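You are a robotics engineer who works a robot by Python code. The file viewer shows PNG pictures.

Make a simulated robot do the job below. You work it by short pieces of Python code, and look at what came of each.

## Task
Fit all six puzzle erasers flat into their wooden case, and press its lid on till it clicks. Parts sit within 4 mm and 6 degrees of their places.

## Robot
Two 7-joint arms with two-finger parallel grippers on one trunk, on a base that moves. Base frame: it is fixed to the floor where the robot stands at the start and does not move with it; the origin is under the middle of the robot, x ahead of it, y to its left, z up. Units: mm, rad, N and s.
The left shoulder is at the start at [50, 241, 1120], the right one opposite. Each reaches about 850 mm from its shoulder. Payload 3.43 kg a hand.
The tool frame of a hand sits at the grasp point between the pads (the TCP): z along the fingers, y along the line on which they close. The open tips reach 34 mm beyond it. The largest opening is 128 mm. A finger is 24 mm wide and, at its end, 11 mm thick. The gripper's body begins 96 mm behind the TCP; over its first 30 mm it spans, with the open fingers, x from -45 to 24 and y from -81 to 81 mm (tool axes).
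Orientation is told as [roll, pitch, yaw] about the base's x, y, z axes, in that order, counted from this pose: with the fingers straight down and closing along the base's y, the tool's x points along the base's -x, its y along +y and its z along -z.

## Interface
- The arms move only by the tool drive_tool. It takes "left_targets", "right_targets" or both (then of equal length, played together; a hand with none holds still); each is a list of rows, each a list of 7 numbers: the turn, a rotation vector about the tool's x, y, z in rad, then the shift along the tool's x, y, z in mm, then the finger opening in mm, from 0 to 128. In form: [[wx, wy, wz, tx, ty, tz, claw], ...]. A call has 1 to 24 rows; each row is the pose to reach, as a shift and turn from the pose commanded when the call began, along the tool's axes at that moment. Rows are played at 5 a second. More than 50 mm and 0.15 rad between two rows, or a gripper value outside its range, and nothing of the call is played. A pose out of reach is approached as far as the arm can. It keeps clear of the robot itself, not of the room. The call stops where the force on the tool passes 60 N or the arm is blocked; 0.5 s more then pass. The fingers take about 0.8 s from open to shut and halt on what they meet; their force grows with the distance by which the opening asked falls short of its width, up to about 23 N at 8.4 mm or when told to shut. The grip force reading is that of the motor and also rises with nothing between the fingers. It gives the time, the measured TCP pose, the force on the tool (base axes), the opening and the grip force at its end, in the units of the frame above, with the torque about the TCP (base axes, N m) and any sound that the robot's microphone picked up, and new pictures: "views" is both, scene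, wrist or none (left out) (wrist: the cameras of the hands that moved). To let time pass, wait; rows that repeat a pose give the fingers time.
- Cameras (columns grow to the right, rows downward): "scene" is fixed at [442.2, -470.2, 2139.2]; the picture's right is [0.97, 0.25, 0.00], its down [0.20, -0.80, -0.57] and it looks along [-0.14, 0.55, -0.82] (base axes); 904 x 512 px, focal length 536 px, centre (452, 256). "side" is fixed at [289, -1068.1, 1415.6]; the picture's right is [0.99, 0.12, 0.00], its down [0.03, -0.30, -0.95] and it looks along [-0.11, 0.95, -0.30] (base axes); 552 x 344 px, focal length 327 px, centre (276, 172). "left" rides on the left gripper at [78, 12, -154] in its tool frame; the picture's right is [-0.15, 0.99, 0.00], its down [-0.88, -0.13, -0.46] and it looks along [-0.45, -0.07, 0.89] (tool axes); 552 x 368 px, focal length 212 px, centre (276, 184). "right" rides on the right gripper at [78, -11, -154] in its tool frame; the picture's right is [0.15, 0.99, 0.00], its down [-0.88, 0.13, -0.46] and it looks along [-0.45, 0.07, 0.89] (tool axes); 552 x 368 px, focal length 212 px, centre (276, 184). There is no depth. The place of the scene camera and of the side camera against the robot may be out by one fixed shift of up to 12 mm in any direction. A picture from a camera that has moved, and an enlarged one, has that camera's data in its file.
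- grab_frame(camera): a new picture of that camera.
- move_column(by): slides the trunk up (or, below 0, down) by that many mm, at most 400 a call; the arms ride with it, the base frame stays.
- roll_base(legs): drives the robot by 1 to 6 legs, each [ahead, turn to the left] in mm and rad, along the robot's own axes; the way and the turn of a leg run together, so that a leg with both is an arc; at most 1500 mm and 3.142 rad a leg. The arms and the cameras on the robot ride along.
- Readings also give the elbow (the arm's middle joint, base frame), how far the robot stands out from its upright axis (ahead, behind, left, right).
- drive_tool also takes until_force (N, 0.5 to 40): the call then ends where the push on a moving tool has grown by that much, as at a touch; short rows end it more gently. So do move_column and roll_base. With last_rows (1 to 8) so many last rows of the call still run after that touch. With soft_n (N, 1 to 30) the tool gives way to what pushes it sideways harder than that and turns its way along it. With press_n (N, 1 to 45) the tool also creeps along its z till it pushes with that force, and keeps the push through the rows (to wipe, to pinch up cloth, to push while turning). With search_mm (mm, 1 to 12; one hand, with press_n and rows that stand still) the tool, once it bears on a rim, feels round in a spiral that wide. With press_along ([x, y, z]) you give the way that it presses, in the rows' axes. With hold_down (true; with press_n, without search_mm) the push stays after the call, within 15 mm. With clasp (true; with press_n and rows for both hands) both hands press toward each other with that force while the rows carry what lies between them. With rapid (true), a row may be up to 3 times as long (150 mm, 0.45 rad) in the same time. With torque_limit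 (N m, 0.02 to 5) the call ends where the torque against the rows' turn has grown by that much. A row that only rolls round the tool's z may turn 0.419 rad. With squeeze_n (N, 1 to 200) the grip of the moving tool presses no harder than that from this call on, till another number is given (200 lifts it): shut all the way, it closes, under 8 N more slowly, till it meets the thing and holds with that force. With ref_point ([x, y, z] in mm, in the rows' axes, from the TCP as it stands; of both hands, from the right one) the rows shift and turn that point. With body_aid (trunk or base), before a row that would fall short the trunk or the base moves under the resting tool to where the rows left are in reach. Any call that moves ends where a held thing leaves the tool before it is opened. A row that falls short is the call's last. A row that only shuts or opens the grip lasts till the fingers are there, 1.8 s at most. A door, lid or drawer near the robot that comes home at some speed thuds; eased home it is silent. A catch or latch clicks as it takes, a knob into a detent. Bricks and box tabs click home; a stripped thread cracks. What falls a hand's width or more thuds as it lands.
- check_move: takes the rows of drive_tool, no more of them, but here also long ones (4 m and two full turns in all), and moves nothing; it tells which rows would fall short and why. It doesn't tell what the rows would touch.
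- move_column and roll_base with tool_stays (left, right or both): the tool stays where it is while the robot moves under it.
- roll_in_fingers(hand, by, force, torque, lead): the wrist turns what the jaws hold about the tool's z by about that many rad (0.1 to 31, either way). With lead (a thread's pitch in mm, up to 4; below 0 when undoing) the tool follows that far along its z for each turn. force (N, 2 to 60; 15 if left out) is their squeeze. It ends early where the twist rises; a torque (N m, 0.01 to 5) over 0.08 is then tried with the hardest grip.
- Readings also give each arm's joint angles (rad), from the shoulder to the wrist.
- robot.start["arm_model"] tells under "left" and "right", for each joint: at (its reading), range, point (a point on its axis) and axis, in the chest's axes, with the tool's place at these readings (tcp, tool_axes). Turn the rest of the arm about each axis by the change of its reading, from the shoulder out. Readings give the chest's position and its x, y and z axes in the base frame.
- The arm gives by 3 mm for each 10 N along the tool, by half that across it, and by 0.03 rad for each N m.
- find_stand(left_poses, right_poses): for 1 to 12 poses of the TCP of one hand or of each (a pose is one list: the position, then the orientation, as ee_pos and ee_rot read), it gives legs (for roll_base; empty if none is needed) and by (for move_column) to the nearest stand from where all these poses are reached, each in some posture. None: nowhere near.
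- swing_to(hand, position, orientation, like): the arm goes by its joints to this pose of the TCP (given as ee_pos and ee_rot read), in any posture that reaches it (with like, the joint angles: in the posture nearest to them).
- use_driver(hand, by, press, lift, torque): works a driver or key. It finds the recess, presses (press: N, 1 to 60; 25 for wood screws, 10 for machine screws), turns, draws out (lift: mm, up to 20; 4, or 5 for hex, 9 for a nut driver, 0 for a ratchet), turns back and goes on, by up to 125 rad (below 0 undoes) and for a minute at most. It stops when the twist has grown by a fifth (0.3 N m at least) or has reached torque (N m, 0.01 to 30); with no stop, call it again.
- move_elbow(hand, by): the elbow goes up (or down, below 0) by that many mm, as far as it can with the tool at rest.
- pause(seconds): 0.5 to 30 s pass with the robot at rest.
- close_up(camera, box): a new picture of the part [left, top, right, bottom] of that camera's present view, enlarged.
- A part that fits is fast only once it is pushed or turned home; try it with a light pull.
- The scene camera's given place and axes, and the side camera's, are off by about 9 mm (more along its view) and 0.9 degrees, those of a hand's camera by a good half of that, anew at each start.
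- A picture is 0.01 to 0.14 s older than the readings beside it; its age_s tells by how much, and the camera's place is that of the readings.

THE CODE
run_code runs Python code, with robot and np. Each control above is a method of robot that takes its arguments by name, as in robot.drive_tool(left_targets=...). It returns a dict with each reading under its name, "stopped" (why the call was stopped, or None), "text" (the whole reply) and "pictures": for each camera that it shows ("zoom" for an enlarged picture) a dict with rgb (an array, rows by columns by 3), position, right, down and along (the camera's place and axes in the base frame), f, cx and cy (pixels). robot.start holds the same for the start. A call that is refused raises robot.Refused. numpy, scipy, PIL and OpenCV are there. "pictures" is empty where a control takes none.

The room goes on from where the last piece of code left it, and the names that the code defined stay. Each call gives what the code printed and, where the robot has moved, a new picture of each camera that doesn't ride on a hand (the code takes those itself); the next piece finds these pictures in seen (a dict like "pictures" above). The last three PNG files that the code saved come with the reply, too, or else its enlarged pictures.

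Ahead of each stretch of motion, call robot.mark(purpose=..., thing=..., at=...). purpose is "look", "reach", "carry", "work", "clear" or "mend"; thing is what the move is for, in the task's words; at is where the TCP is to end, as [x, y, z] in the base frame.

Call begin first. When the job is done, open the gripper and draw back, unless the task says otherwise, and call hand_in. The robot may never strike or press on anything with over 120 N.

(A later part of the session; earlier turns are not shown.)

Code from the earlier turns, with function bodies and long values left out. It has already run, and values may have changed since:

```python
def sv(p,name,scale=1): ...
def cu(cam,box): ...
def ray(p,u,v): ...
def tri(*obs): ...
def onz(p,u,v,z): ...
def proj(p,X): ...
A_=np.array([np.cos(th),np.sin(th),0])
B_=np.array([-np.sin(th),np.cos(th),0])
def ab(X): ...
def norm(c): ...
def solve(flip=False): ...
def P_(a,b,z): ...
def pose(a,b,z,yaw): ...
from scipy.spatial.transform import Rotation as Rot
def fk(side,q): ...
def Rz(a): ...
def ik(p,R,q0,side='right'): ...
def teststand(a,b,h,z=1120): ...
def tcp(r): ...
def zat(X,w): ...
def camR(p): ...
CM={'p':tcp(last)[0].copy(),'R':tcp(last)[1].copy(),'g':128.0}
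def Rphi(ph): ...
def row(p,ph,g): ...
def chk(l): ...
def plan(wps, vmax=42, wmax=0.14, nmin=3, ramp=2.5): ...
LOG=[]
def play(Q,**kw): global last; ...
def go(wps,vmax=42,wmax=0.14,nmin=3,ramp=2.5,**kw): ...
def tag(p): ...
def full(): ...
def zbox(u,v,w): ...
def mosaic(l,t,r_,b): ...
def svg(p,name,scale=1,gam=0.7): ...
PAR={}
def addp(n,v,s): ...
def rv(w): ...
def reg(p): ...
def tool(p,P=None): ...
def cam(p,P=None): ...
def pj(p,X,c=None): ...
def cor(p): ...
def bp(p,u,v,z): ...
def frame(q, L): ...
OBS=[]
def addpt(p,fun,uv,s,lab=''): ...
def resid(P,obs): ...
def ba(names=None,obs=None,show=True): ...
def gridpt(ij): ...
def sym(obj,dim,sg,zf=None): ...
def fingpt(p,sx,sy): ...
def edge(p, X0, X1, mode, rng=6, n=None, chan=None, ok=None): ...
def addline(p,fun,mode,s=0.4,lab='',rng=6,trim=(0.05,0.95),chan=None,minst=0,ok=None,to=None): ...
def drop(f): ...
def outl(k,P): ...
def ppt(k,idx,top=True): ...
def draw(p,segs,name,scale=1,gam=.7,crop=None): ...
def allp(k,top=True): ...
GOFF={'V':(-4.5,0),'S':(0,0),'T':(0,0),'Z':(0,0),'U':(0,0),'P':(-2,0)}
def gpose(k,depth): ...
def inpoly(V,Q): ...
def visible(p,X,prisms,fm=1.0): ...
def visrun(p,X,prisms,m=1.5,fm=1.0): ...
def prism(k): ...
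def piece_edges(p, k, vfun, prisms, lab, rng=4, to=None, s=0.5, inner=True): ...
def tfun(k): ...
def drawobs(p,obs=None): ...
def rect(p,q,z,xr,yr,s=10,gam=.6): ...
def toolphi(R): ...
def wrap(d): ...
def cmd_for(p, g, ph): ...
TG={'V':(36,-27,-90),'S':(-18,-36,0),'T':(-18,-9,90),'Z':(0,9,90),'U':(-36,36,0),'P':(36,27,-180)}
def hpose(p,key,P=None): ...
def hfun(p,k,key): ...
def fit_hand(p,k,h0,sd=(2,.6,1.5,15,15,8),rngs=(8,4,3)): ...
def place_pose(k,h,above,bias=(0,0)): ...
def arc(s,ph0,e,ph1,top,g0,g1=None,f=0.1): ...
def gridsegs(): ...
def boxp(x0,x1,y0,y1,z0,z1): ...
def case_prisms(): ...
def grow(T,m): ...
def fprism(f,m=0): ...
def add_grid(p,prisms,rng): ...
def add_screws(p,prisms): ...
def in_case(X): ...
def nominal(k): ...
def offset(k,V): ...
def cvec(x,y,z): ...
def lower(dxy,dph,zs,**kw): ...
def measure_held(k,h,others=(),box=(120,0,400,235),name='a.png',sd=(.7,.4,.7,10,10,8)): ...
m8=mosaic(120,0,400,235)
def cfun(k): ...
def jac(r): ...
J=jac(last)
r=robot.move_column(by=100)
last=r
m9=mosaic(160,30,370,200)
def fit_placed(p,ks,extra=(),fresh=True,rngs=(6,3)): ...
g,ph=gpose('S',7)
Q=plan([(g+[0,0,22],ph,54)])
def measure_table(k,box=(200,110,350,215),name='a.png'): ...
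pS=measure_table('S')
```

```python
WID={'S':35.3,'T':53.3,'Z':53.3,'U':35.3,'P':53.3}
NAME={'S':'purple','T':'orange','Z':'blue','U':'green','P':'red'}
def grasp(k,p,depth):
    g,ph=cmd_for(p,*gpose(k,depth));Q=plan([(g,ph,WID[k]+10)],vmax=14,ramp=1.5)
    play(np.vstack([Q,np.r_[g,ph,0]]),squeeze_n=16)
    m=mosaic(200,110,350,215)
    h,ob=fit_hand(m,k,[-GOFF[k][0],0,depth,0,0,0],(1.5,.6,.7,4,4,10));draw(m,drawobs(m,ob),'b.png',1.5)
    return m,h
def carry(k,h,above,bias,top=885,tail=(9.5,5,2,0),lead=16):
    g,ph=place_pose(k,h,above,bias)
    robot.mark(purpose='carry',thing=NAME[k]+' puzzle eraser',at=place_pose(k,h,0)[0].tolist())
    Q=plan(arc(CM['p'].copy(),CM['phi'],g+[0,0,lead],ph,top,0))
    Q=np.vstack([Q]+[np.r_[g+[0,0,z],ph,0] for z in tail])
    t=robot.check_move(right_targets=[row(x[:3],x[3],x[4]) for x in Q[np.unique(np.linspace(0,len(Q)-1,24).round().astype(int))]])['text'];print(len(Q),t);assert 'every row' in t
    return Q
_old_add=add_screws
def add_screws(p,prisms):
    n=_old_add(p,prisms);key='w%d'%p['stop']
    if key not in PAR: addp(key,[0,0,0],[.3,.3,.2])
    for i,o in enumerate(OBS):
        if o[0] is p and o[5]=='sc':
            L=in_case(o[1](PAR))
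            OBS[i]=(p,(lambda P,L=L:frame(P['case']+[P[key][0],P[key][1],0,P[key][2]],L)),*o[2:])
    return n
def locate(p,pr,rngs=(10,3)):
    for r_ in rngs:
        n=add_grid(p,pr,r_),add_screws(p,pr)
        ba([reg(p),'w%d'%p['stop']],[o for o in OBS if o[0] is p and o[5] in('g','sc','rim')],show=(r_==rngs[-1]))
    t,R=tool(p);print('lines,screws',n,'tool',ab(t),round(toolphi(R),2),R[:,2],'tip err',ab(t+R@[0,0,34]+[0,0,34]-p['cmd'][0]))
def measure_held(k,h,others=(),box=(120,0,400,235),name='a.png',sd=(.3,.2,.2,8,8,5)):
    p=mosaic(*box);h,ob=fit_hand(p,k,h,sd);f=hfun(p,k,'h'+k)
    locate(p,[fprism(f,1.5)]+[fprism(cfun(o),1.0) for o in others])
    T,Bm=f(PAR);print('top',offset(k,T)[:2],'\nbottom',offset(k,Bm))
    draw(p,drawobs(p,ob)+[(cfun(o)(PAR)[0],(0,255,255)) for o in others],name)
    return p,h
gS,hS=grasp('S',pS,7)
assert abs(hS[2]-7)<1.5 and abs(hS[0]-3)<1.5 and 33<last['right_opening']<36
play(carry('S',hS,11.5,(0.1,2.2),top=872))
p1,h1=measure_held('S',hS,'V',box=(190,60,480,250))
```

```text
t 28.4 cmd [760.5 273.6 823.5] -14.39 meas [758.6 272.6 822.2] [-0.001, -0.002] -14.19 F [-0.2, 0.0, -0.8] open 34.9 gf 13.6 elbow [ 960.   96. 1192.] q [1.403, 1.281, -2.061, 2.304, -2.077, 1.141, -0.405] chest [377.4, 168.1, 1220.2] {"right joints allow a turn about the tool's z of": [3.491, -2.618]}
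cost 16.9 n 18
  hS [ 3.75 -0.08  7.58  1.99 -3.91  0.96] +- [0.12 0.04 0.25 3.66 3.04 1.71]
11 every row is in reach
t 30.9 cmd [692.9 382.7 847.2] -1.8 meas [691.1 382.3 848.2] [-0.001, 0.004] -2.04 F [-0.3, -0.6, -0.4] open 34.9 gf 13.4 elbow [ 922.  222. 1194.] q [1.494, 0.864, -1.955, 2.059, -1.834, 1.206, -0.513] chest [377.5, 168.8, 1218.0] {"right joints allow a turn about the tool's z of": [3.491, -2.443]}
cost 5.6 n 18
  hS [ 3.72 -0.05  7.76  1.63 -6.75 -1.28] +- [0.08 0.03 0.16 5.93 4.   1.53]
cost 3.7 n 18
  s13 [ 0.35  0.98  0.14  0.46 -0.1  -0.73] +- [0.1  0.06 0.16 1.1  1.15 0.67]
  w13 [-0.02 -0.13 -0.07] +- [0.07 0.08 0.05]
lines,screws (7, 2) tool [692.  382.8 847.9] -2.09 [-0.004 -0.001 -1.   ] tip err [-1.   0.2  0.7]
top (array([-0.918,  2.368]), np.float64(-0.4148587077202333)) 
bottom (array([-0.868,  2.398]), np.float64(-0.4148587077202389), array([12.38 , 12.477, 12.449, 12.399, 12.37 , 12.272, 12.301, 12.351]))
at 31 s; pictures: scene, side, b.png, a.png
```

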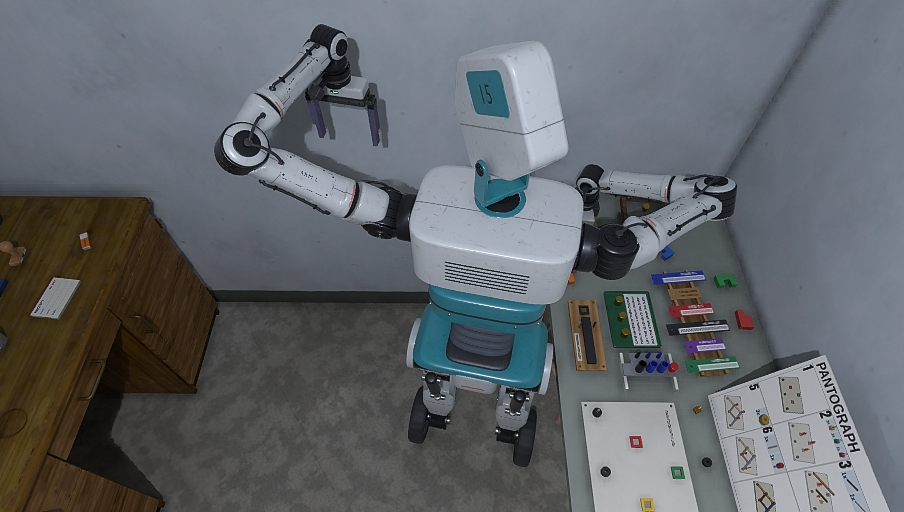

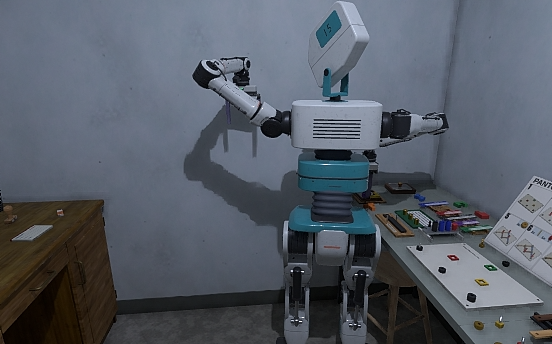

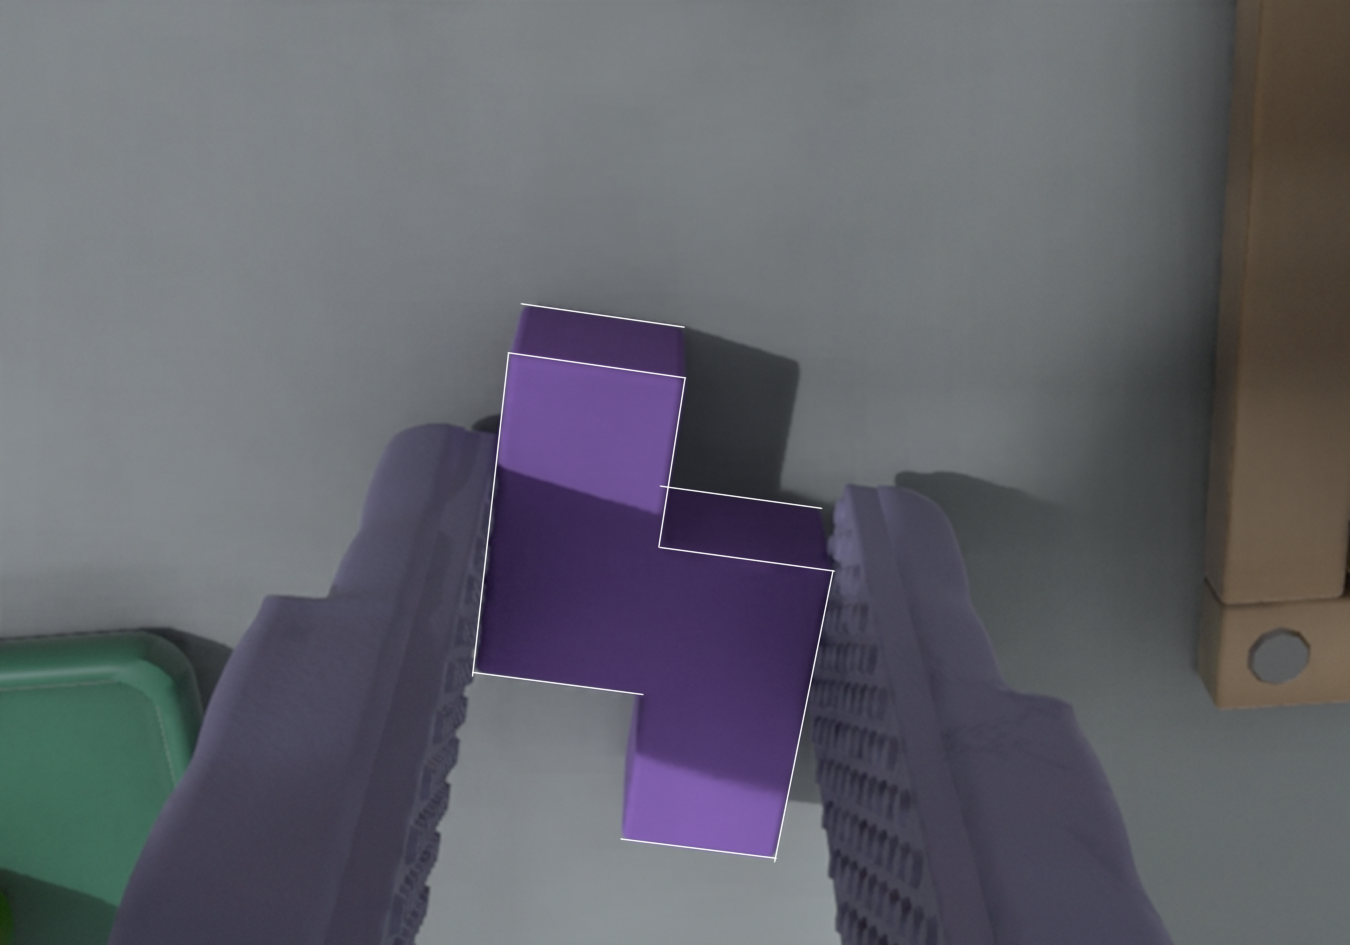

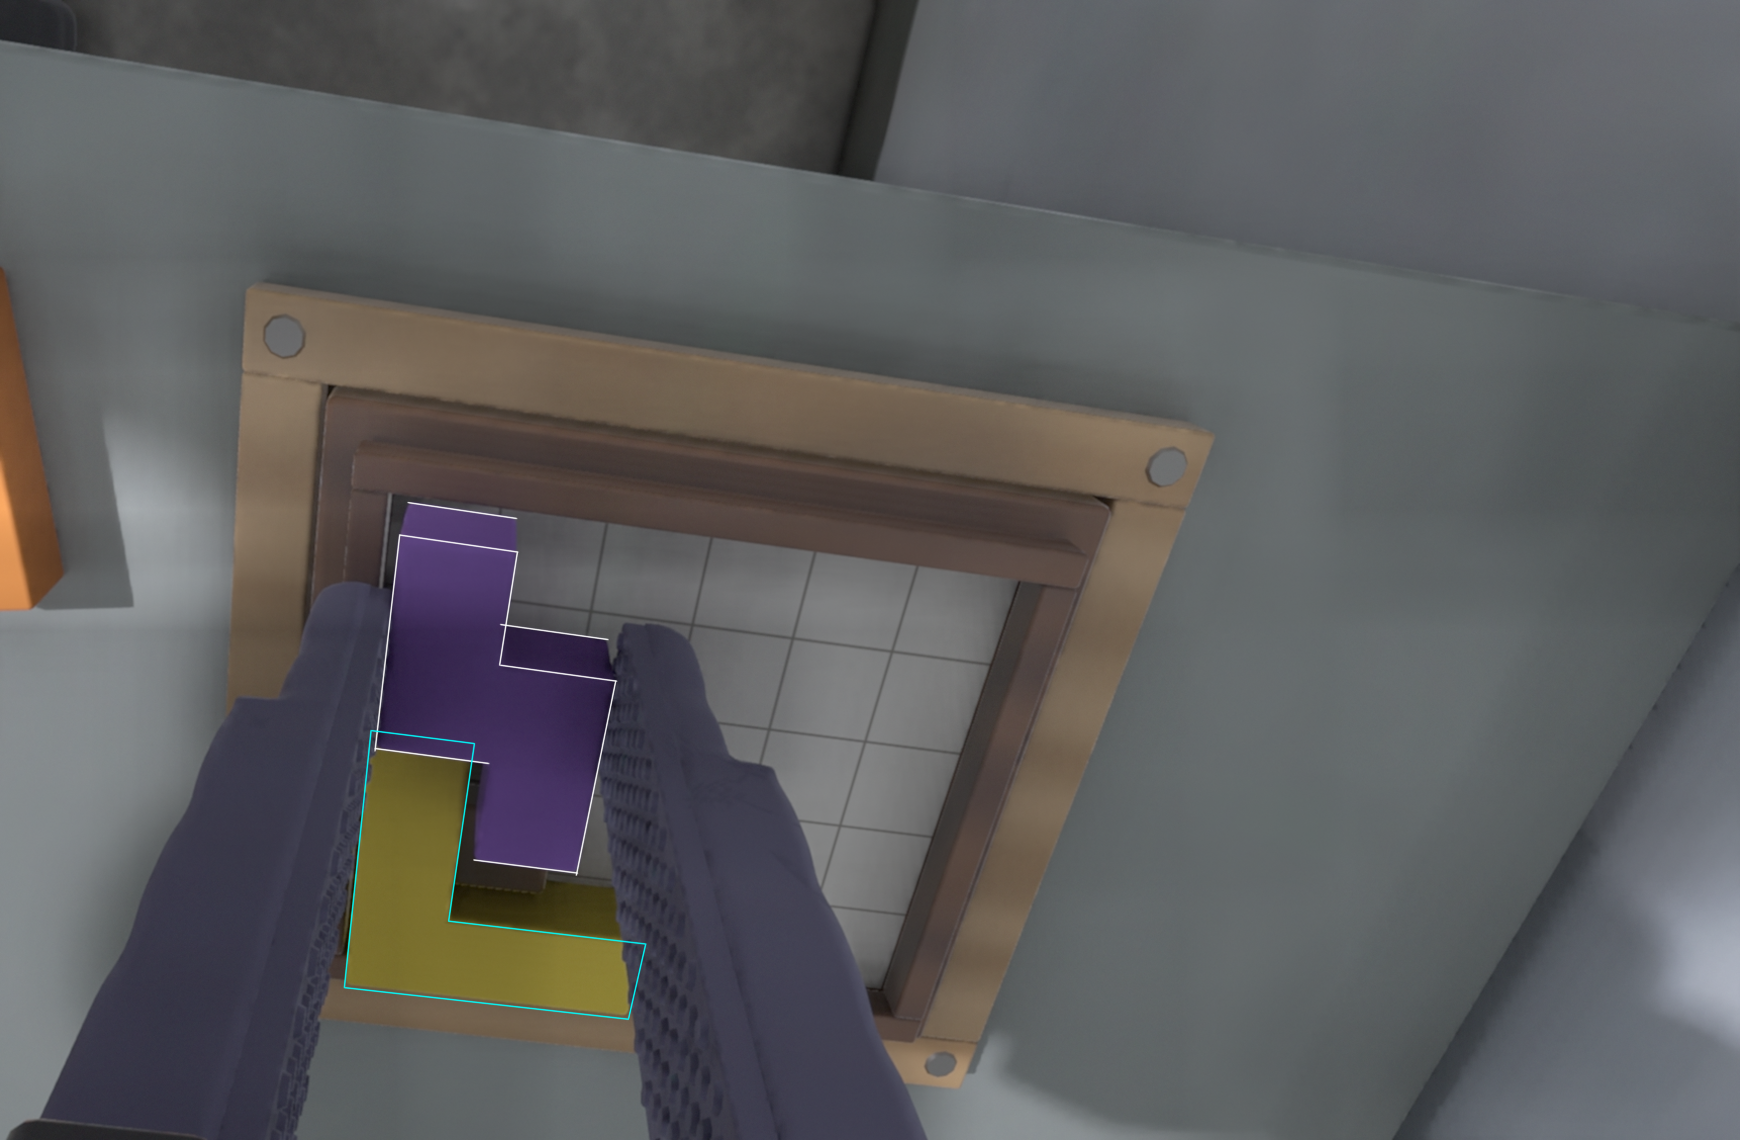

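```python
def lower(rows,dph=0,**kw):
    s=CM['p'].copy();ph=CM['phi']+dph
    Q=np.array([np.r_[s+cvec(x,y,-z),ph,CM['g']] for x,y,z in rows]);r=play(Q,**kw)
    if r['stopped']:
        zz=np.r_[s[2],Q[:,2]][::-1];z=r['right_ee_pos'][2]
        CM['p']=np.array([np.interp(z,zz,np.r_[s[0],Q[:,0]][::-1]),np.interp(z,zz,np.r_[s[1],Q[:,1]][::-1]),z])
    return r
r=lower([(.8,-.7,.8),(.8,-1.2,2),(.8,-1.5,3.6),(.8,-1.8,5.8),(.8,-2.1,8.2),(.8,-2.3,10.4),(.8,-2.3,12.1)],0.4,until_force=4)
p2,h2=measure_held('S',hS,'V',box=(190,60,480,250))
```

```text
t 32.7 cmd [693.6 380.3 835.1] -1.4 meas [693.  380.1 834. ] [-0.001, 0.004] -1.41 F [0.6, 0.1, -0.6] open 34.9 gf 13.4 elbow [ 920.  222. 1188.] q [1.468, 0.86, -1.965, 2.047, -1.861, 1.185, -0.518] chest [377.4, 168.8, 1218.0] {"right joints allow a turn about the tool's z of": [3.665, -2.443]}
cost 9.1 n 18
  hS [  3.88   0.01   7.5   -5.29 -11.59  -0.74] +- [0.08 0.04 0.16 5.96 4.06 1.56]
cost 9.3 n 14
  s14 [-0.87  0.82  1.34  0.42  0.38 -0.78] +- [0.11 0.08 0.17 1.15 1.14 1.  ]
  w14 [ 0.1  -0.06  0.06] +- [0.08 0.08 0.07]
lines,screws (5, 2) tool [692.8 380.8 835.9] -1.45 [-0.003 -0.001 -1.   ] tip err [-0.9  0.5  0.7]
top (array([0.14 , 0.469]), np.float64(0.2549539391142887)) 
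bottom (array([0.284, 0.373]), np.float64(0.2549539391142876), array([-0.121,  0.161,  0.254,  0.11 ,  0.207, -0.076, -0.169, -0.025]))
at 33 s; pictures: scene, side, a.png
```

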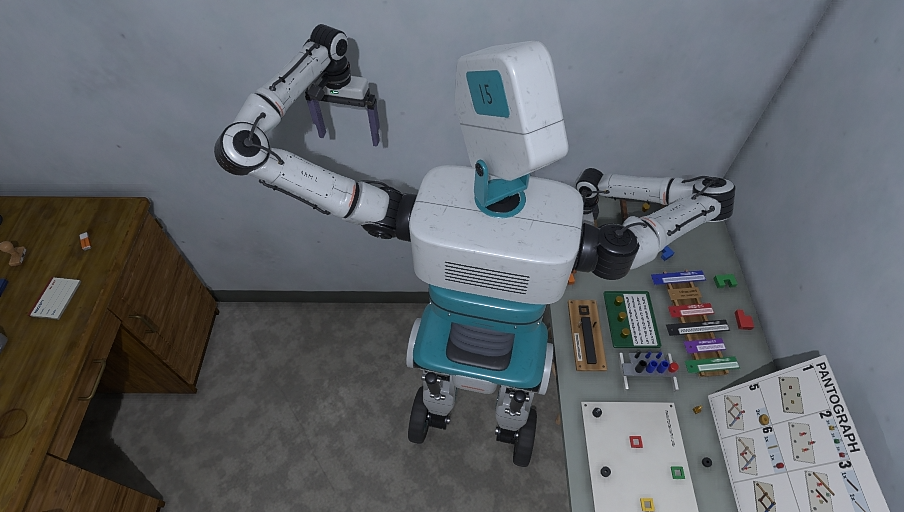

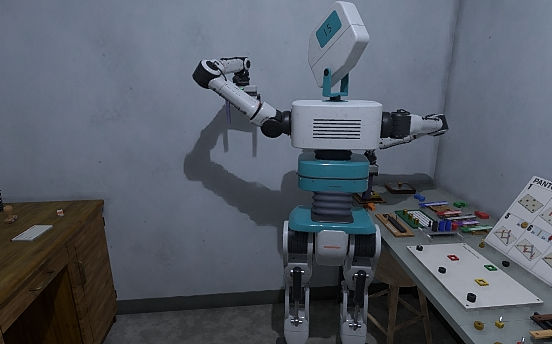

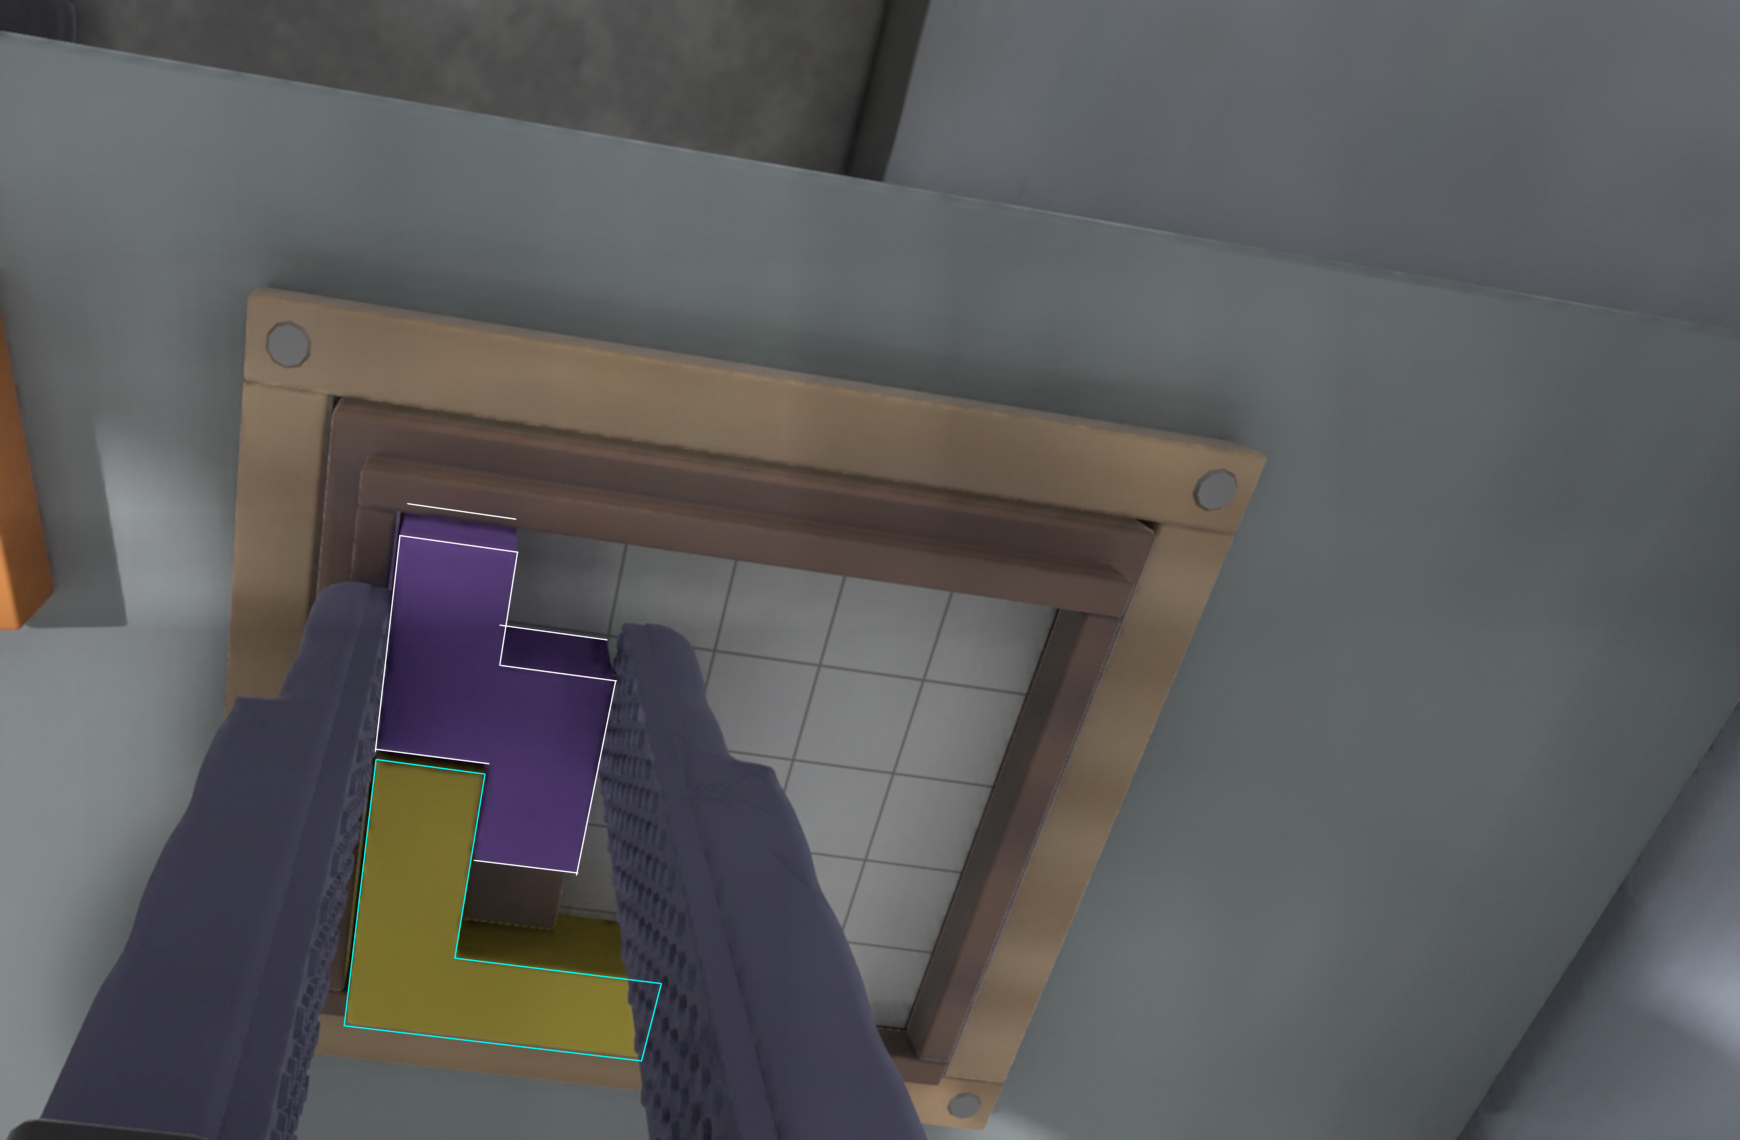

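```python
addp('cS',[.2,.4,.25,0],[.7,.7,1,.05])
GOFF['T']=(3.8,0)
def release_and_reach(k0,k,op,top=868,pre=22):
    g,ph=gpose(k,7);s=CM['p'].copy();ph0=CM['phi'];e=g+[0,0,pre];g1=WID[k]+18
    robot.mark(purpose='clear',thing=NAME[k0]+' puzzle eraser',at=s.tolist())
    play(np.array([np.r_[s,ph0,op]]))
    w=arc(s+[0,0,13],ph0,e,ph,top,op,g1)
    Q=plan([(s+[0,0,13],ph0,op)]+w)
    t=robot.check_move(right_targets=[row(x[:3],x[3],x[4]) for x in Q[np.unique(np.linspace(0,len(Q)-1,24).round().astype(int))]])['text'];print(len(Q),t);assert 'every row' in t
    print([ab(x[:3]-s).tolist() for x in Q[:3]])
    robot.mark(purpose='reach',thing=NAME[k]+' puzzle eraser',at=g.tolist())
    # make sure the tips are above the erasers before moving sideways
    if Q[0,2]-s[2]<12: Q[0,:4]=np.r_[s+[0,0,13],ph0]
    return play(Q)
release_and_reach('S','T',44,top=866)
pT=measure_table('T')
p3=mosaic(370,80,552,240);locate(p3,[fprism(cfun(o),1.0) for o in 'VS']);fit_placed(p3,'VS');draw(p3,drawobs(p3),'b.png')
```

```text
t 33.5 cmd [693.6 380.3 835.1] -1.4 meas [692.9 380.  833.9] [-0.001, 0.004] -1.41 F [0.6, 0.9, 0.5] open 43.9 gf 0.1 elbow [ 920.  222. 1188.] q [1.468, 0.86, -1.965, 2.047, -1.862, 1.185, -0.518] chest [377.4, 168.8, 1218.0] {'left_mean force': [-0.16, 0.28, 0.11], 'right_mean force': [-0.16, 0.14, 0.05], "right joints allow a turn about the tool's z of": [3.665, -2.443]}
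6 every row is in reach
[[0.0, 0.0, 7.3], [-1.6, -10.5, 24.4], [-6.9, -45.7, 30.7]]
t 35.2 cmd [677.8 275.1 845.9] 8.15 meas [676.6 274.4 846.4] [0.005, 0.003] 7.81 F [-0.6, 0.2, -0.3] open 69.9 gf 0.1 elbow [ 938.  176. 1190.] q [1.454, 1.012, -2.073, 2.423, -2.089, 1.234, -0.424] chest [377.5, 169.4, 1218.6] {"right joints allow a turn about the tool's z of": [3.491, -2.793]}
cost 14.1 n 78
  s16 [-0.79  0.65  0.13  0.11  0.24  0.25] +- [0.11 0.09 0.21 1.17 1.17 1.1 ]
  T [674.03 274.59   8.13] +- [0.04 0.04 0.08]
9 edges; tool [676.  275.3 846.3] 7.880584877052251
cost 3.7 n 16
  s16 [-0.93  0.38  0.27  0.22 -0.21 -0.3 ] +- [0.17 0.19 0.34 1.01 1.05 0.85]
  w16 [ 0.02  0.   -0.01] +- [0.19 0.18 0.14]
lines,screws (7, 1) tool [675.8 275.1 846.5] 7.85 [-0.004  0.003 -1.   ] tip err [-2.1  0.1  0.5]
cost 2.0 n 8
  cS [-0.34  0.17  0.22 -0.  ] +- [0.08 0.08 0.28 0.05]
at 35 s; pictures: scene, side, a.png, b.png
```

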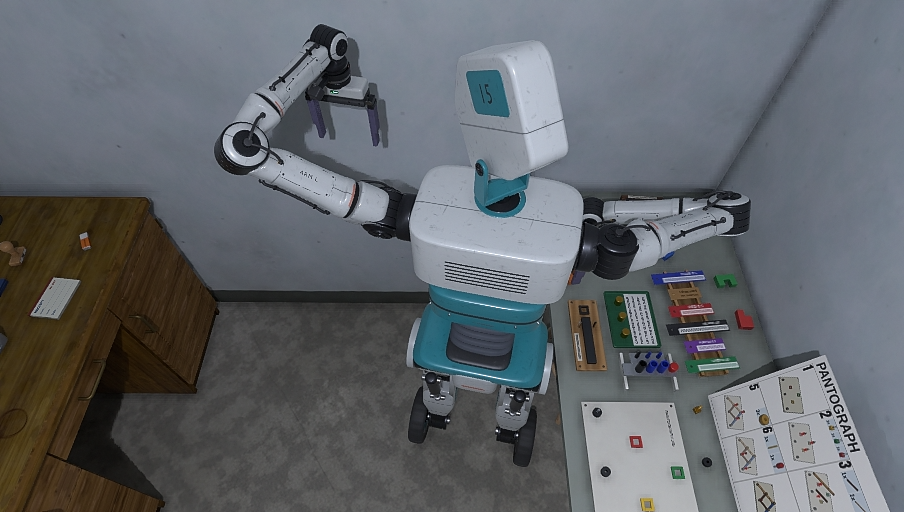

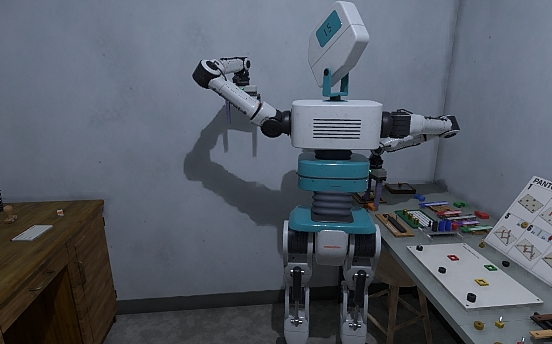

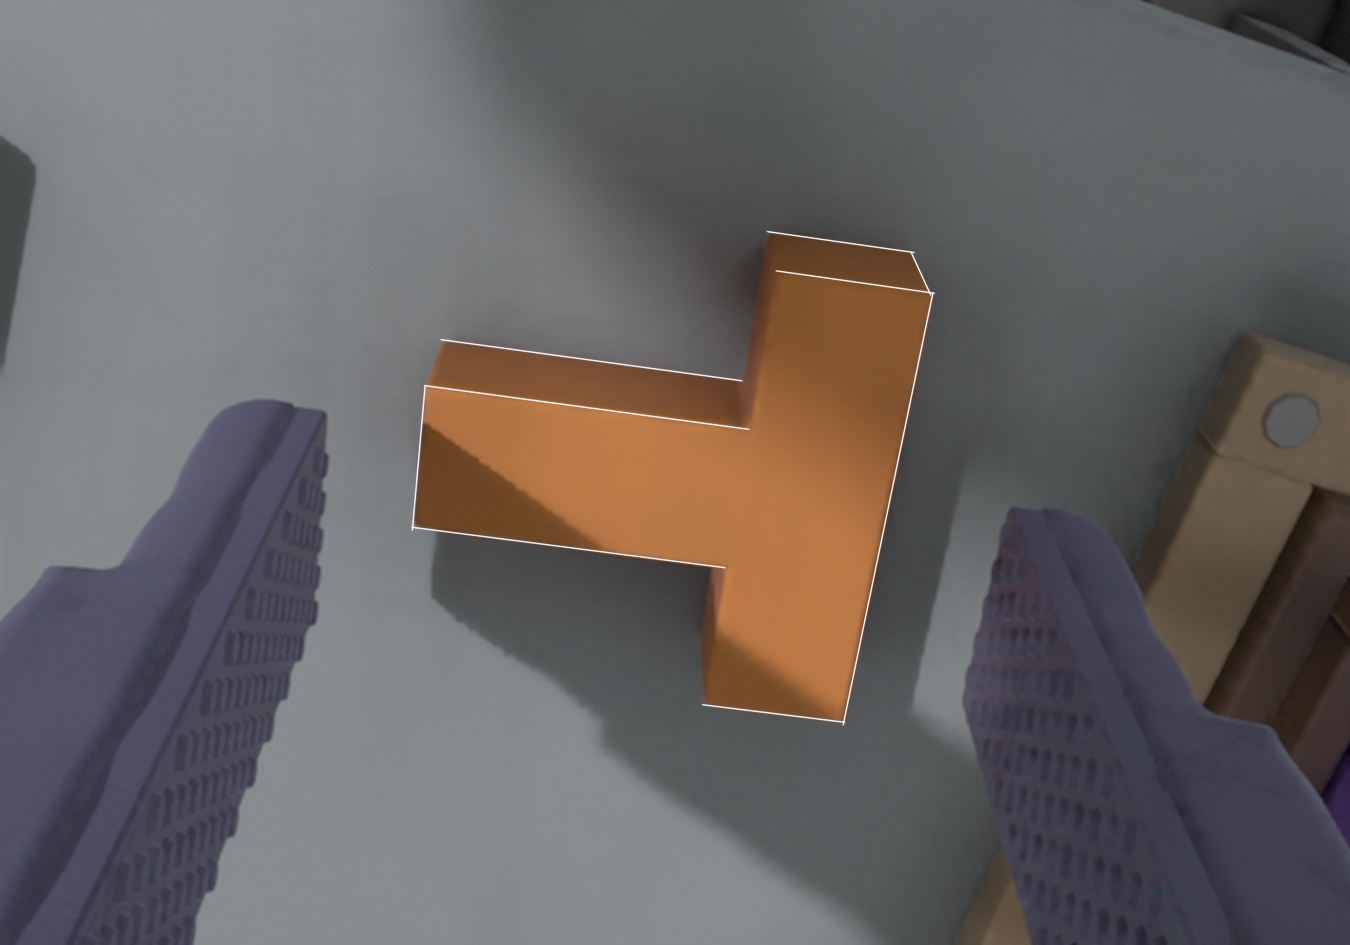

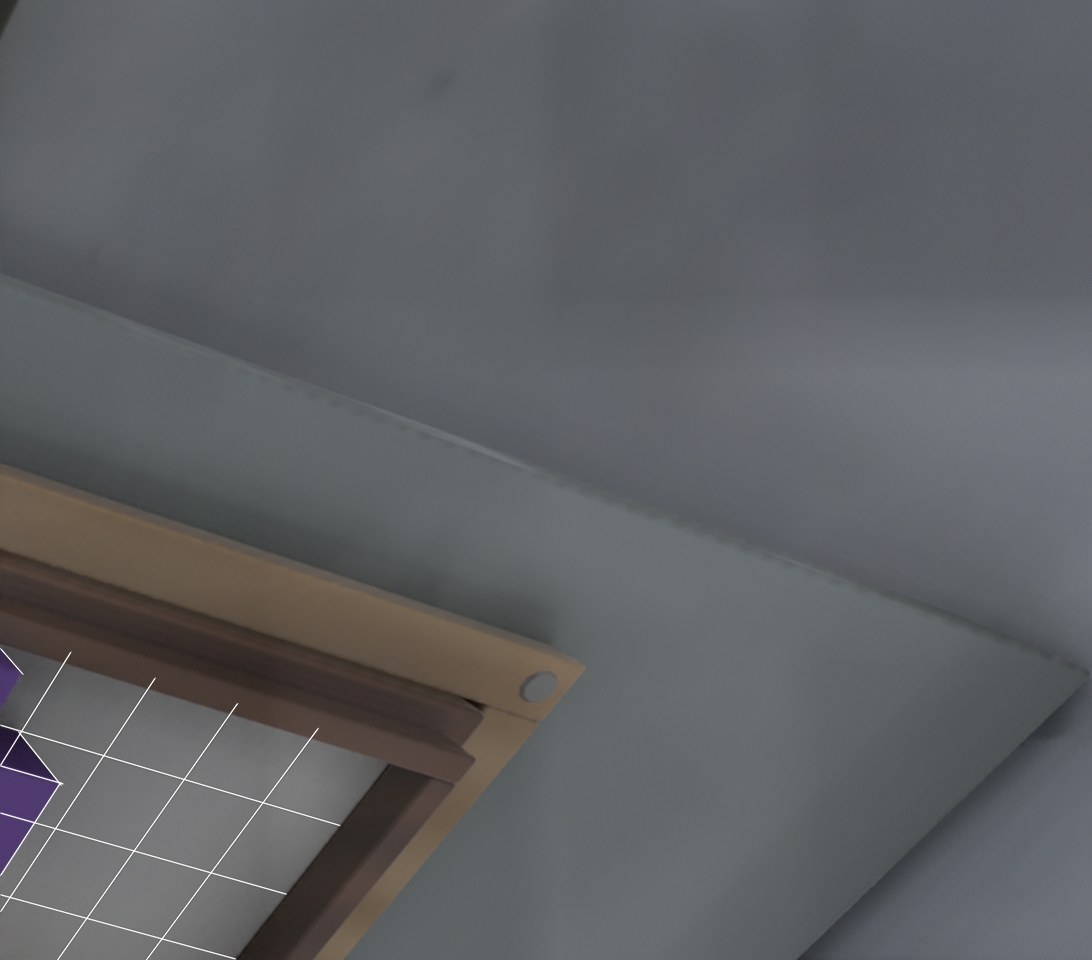

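```python
p3=mosaic(320,140,480,260);locate(p3,[fprism(cfun(o),1.0) for o in 'VS']);fit_placed(p3,'VS');draw(p3,drawobs(p3),'a.png',2)
print('from p2:');fit_placed(p2,'VS')
print('both');fit_placed(p3,'VS',fresh=False)
gT,hT=grasp('T',pT,7)
```

```text
cost 4.2 n 18
  s16 [-0.94  0.34  0.3   0.26  0.   -0.37] +- [0.17 0.15 0.32 1.01 0.99 0.82]
  w16 [ 0.01  0.03 -0.05] +- [0.09 0.09 0.07]
lines,screws (7, 2) tool [675.8 275.  846.5] 7.85 [-0.005  0.003 -1.   ] tip err [-2.1  0.1  0.6]
cost 3.8 n 12
  cS [-0.36  0.17  0.03 -0.  ] +- [0.07 0.07 0.21 0.05]
from p2:
cost 2.9 n 10
  cV [0.88 0.93 0.29 0.  ] +- [0.07 0.07 0.15 0.05]
cost 7.0 n 16
  cS [0.19 0.47 0.23 0.01] +- [0.05 0.03 0.09 0.05]
both
cost 59.4 n 28
  cS [ 0.08  0.45  0.28 -0.04] +- [0.04 0.03 0.09 0.04]
t 37.7 cmd [679.9 275.1 823.4] 8.44 meas [678.2 274.8 822.3] [0.005, 0.004] 8.33 F [0.1, 0.1, -0.7] open 52.5 gf 13.9 elbow [ 937.  177. 1178.] q [1.398, 1.002, -2.096, 2.375, -2.154, 1.196, -0.433] chest [377.5, 169.4, 1218.6] {"right joints allow a turn about the tool's z of": [3.665, -2.793]}
cost 5.4 n 26
  hT [-5.17 -0.01  7.31 -3.18 -2.98 -0.34] +- [0.1  0.05 0.23 2.71 2.92 1.4 ]
at 38 s; pictures: scene, side, a.png, b.png
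```

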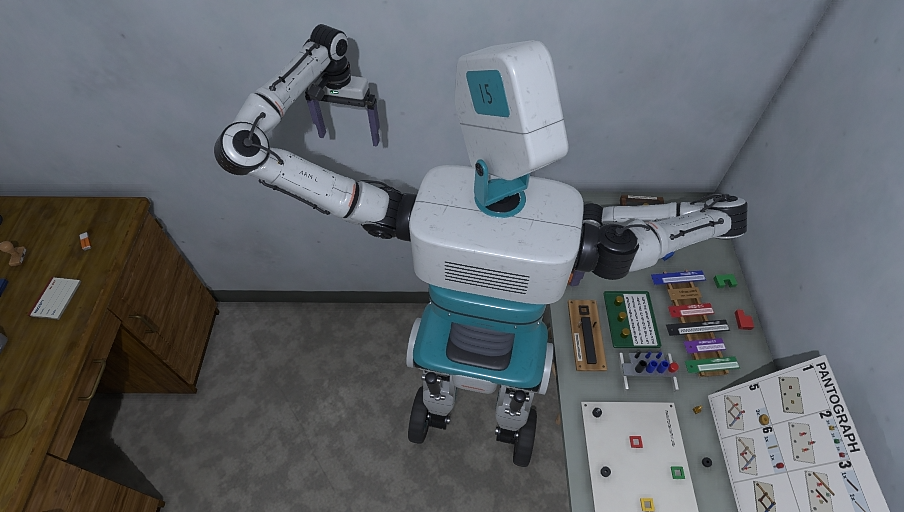

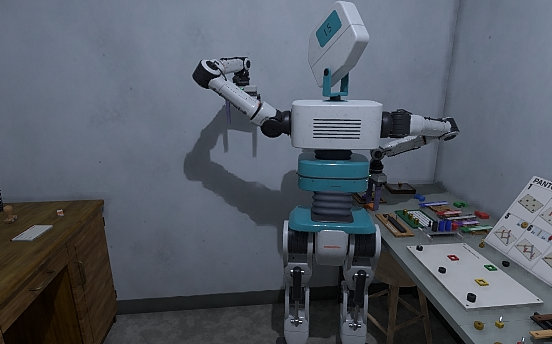

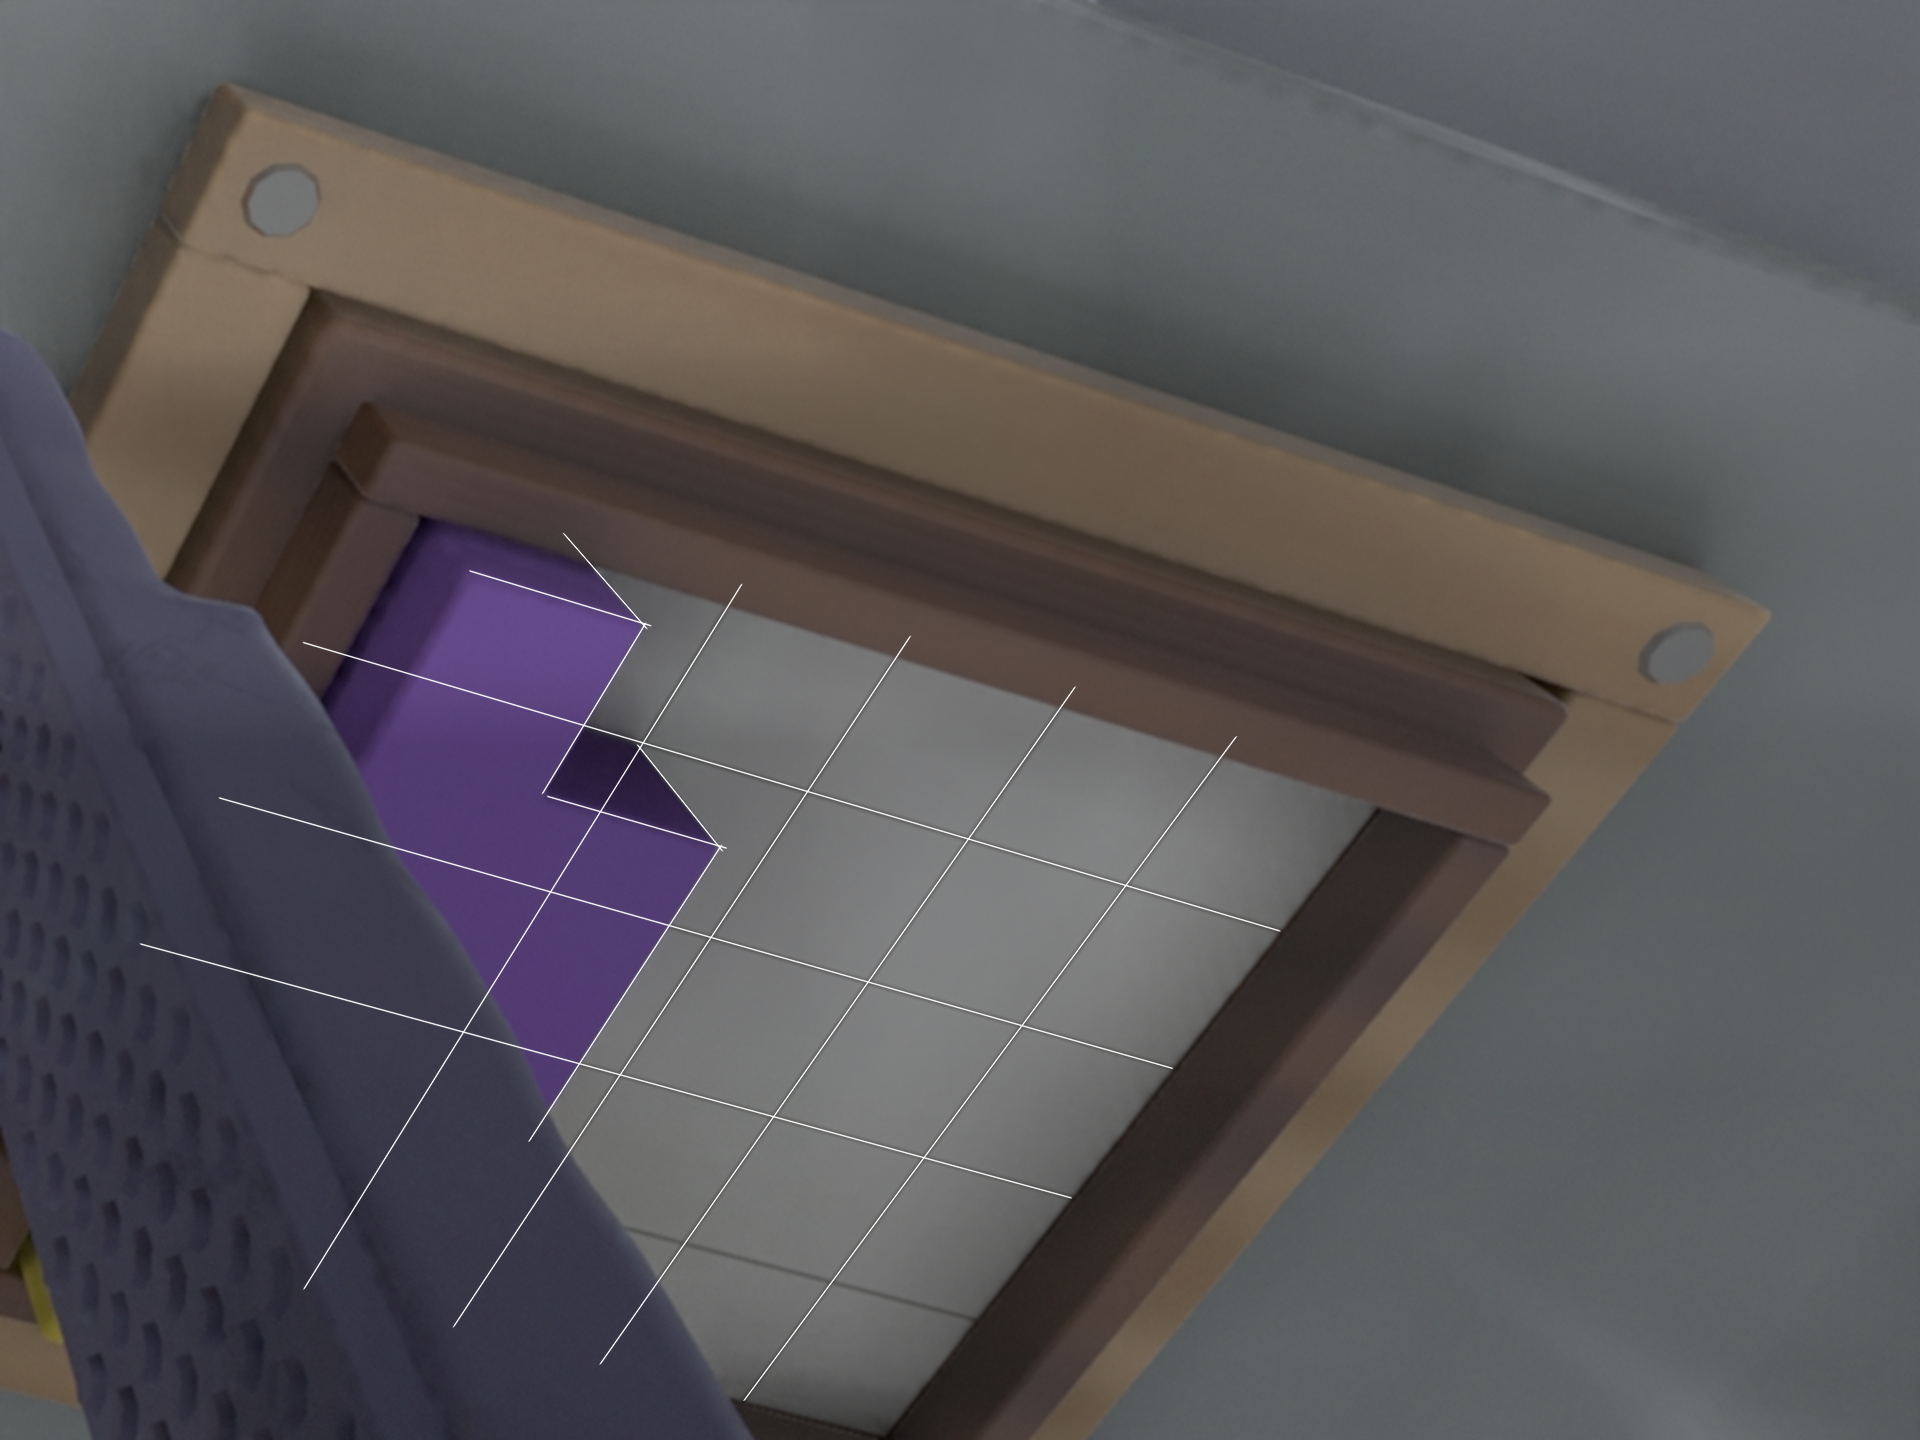

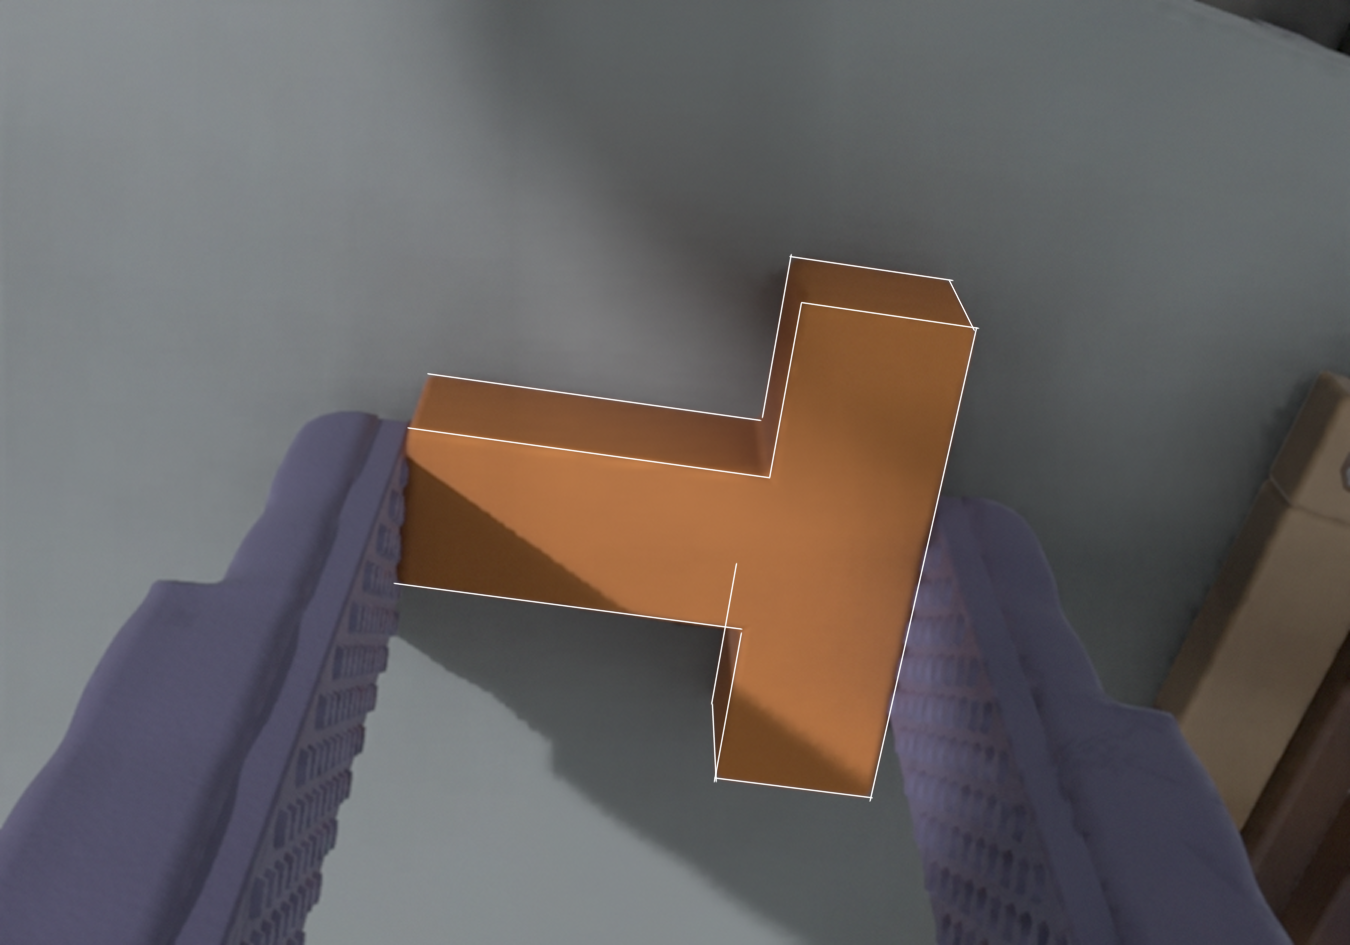

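```python
PAR['cS']=np.array([-.3,.2,.1,0])
play(carry('T',hT,11.5,(-0.6,2.0),top=873))
p4,h4=measure_held('T',hT,'VS',box=(150,50,380,235))
fit_placed(p4,'VS',[fprism(hfun(p4,'T','hT'),1)])
```

```text
17 every row is in reach
t 41.4 cmd [696.9 414.4 847.5] 88.27 meas [695.7 412.8 848.3] [0.003, -0.005] 88.14 F [-0.2, 0.7, 0.6] open 52.5 gf 14.4 elbow [ 906.  242. 1213.] q [1.592, 0.78, -2.059, 1.943, -1.744, 1.121, -2.14] chest [379.1, 168.5, 1220.4] {"right joints allow a turn about the tool's z of": [5.236, -0.873]}
cost 1.8 n 16
  hT [-5.22 -0.03  7.33 -4.85 -8.41 -2.44] +- [0.08 0.06 0.17 4.66 4.01 2.63]
cost 2.6 n 12
  s18 [ 0.31  0.85  0.05  0.3   0.15 -0.36] +- [0.09 0.13 0.16 1.1  1.16 1.  ]
  w18 [-0.01 -0.07 -0.03] +- [0.09 0.1  0.07]
lines,screws (4, 2) tool [696.1 413.7 847.8] 88.13 [-0.004  0.005 -1.   ] tip err [-0.9 -0.5  0.3]
top (array([-1.455,  1.375]), np.float64(-0.263159276543113)) 
bottom (array([-1.418,  1.631]), np.float64(-0.2631592765431159), array([11.405, 12.166, 12.201, 11.944, 12.016, 11.77 , 11.697, 11.44 ]))
cost 6.4 n 12
  cV [0.86 0.79 0.01 0.  ] +- [0.04 0.07 0.13 0.05]
cost 30.3 n 12
  cS [-0.26  0.07 -0.24  0.02] +- [0.04 0.07 0.21 0.05]
at 41 s; pictures: scene, side, a.png
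```

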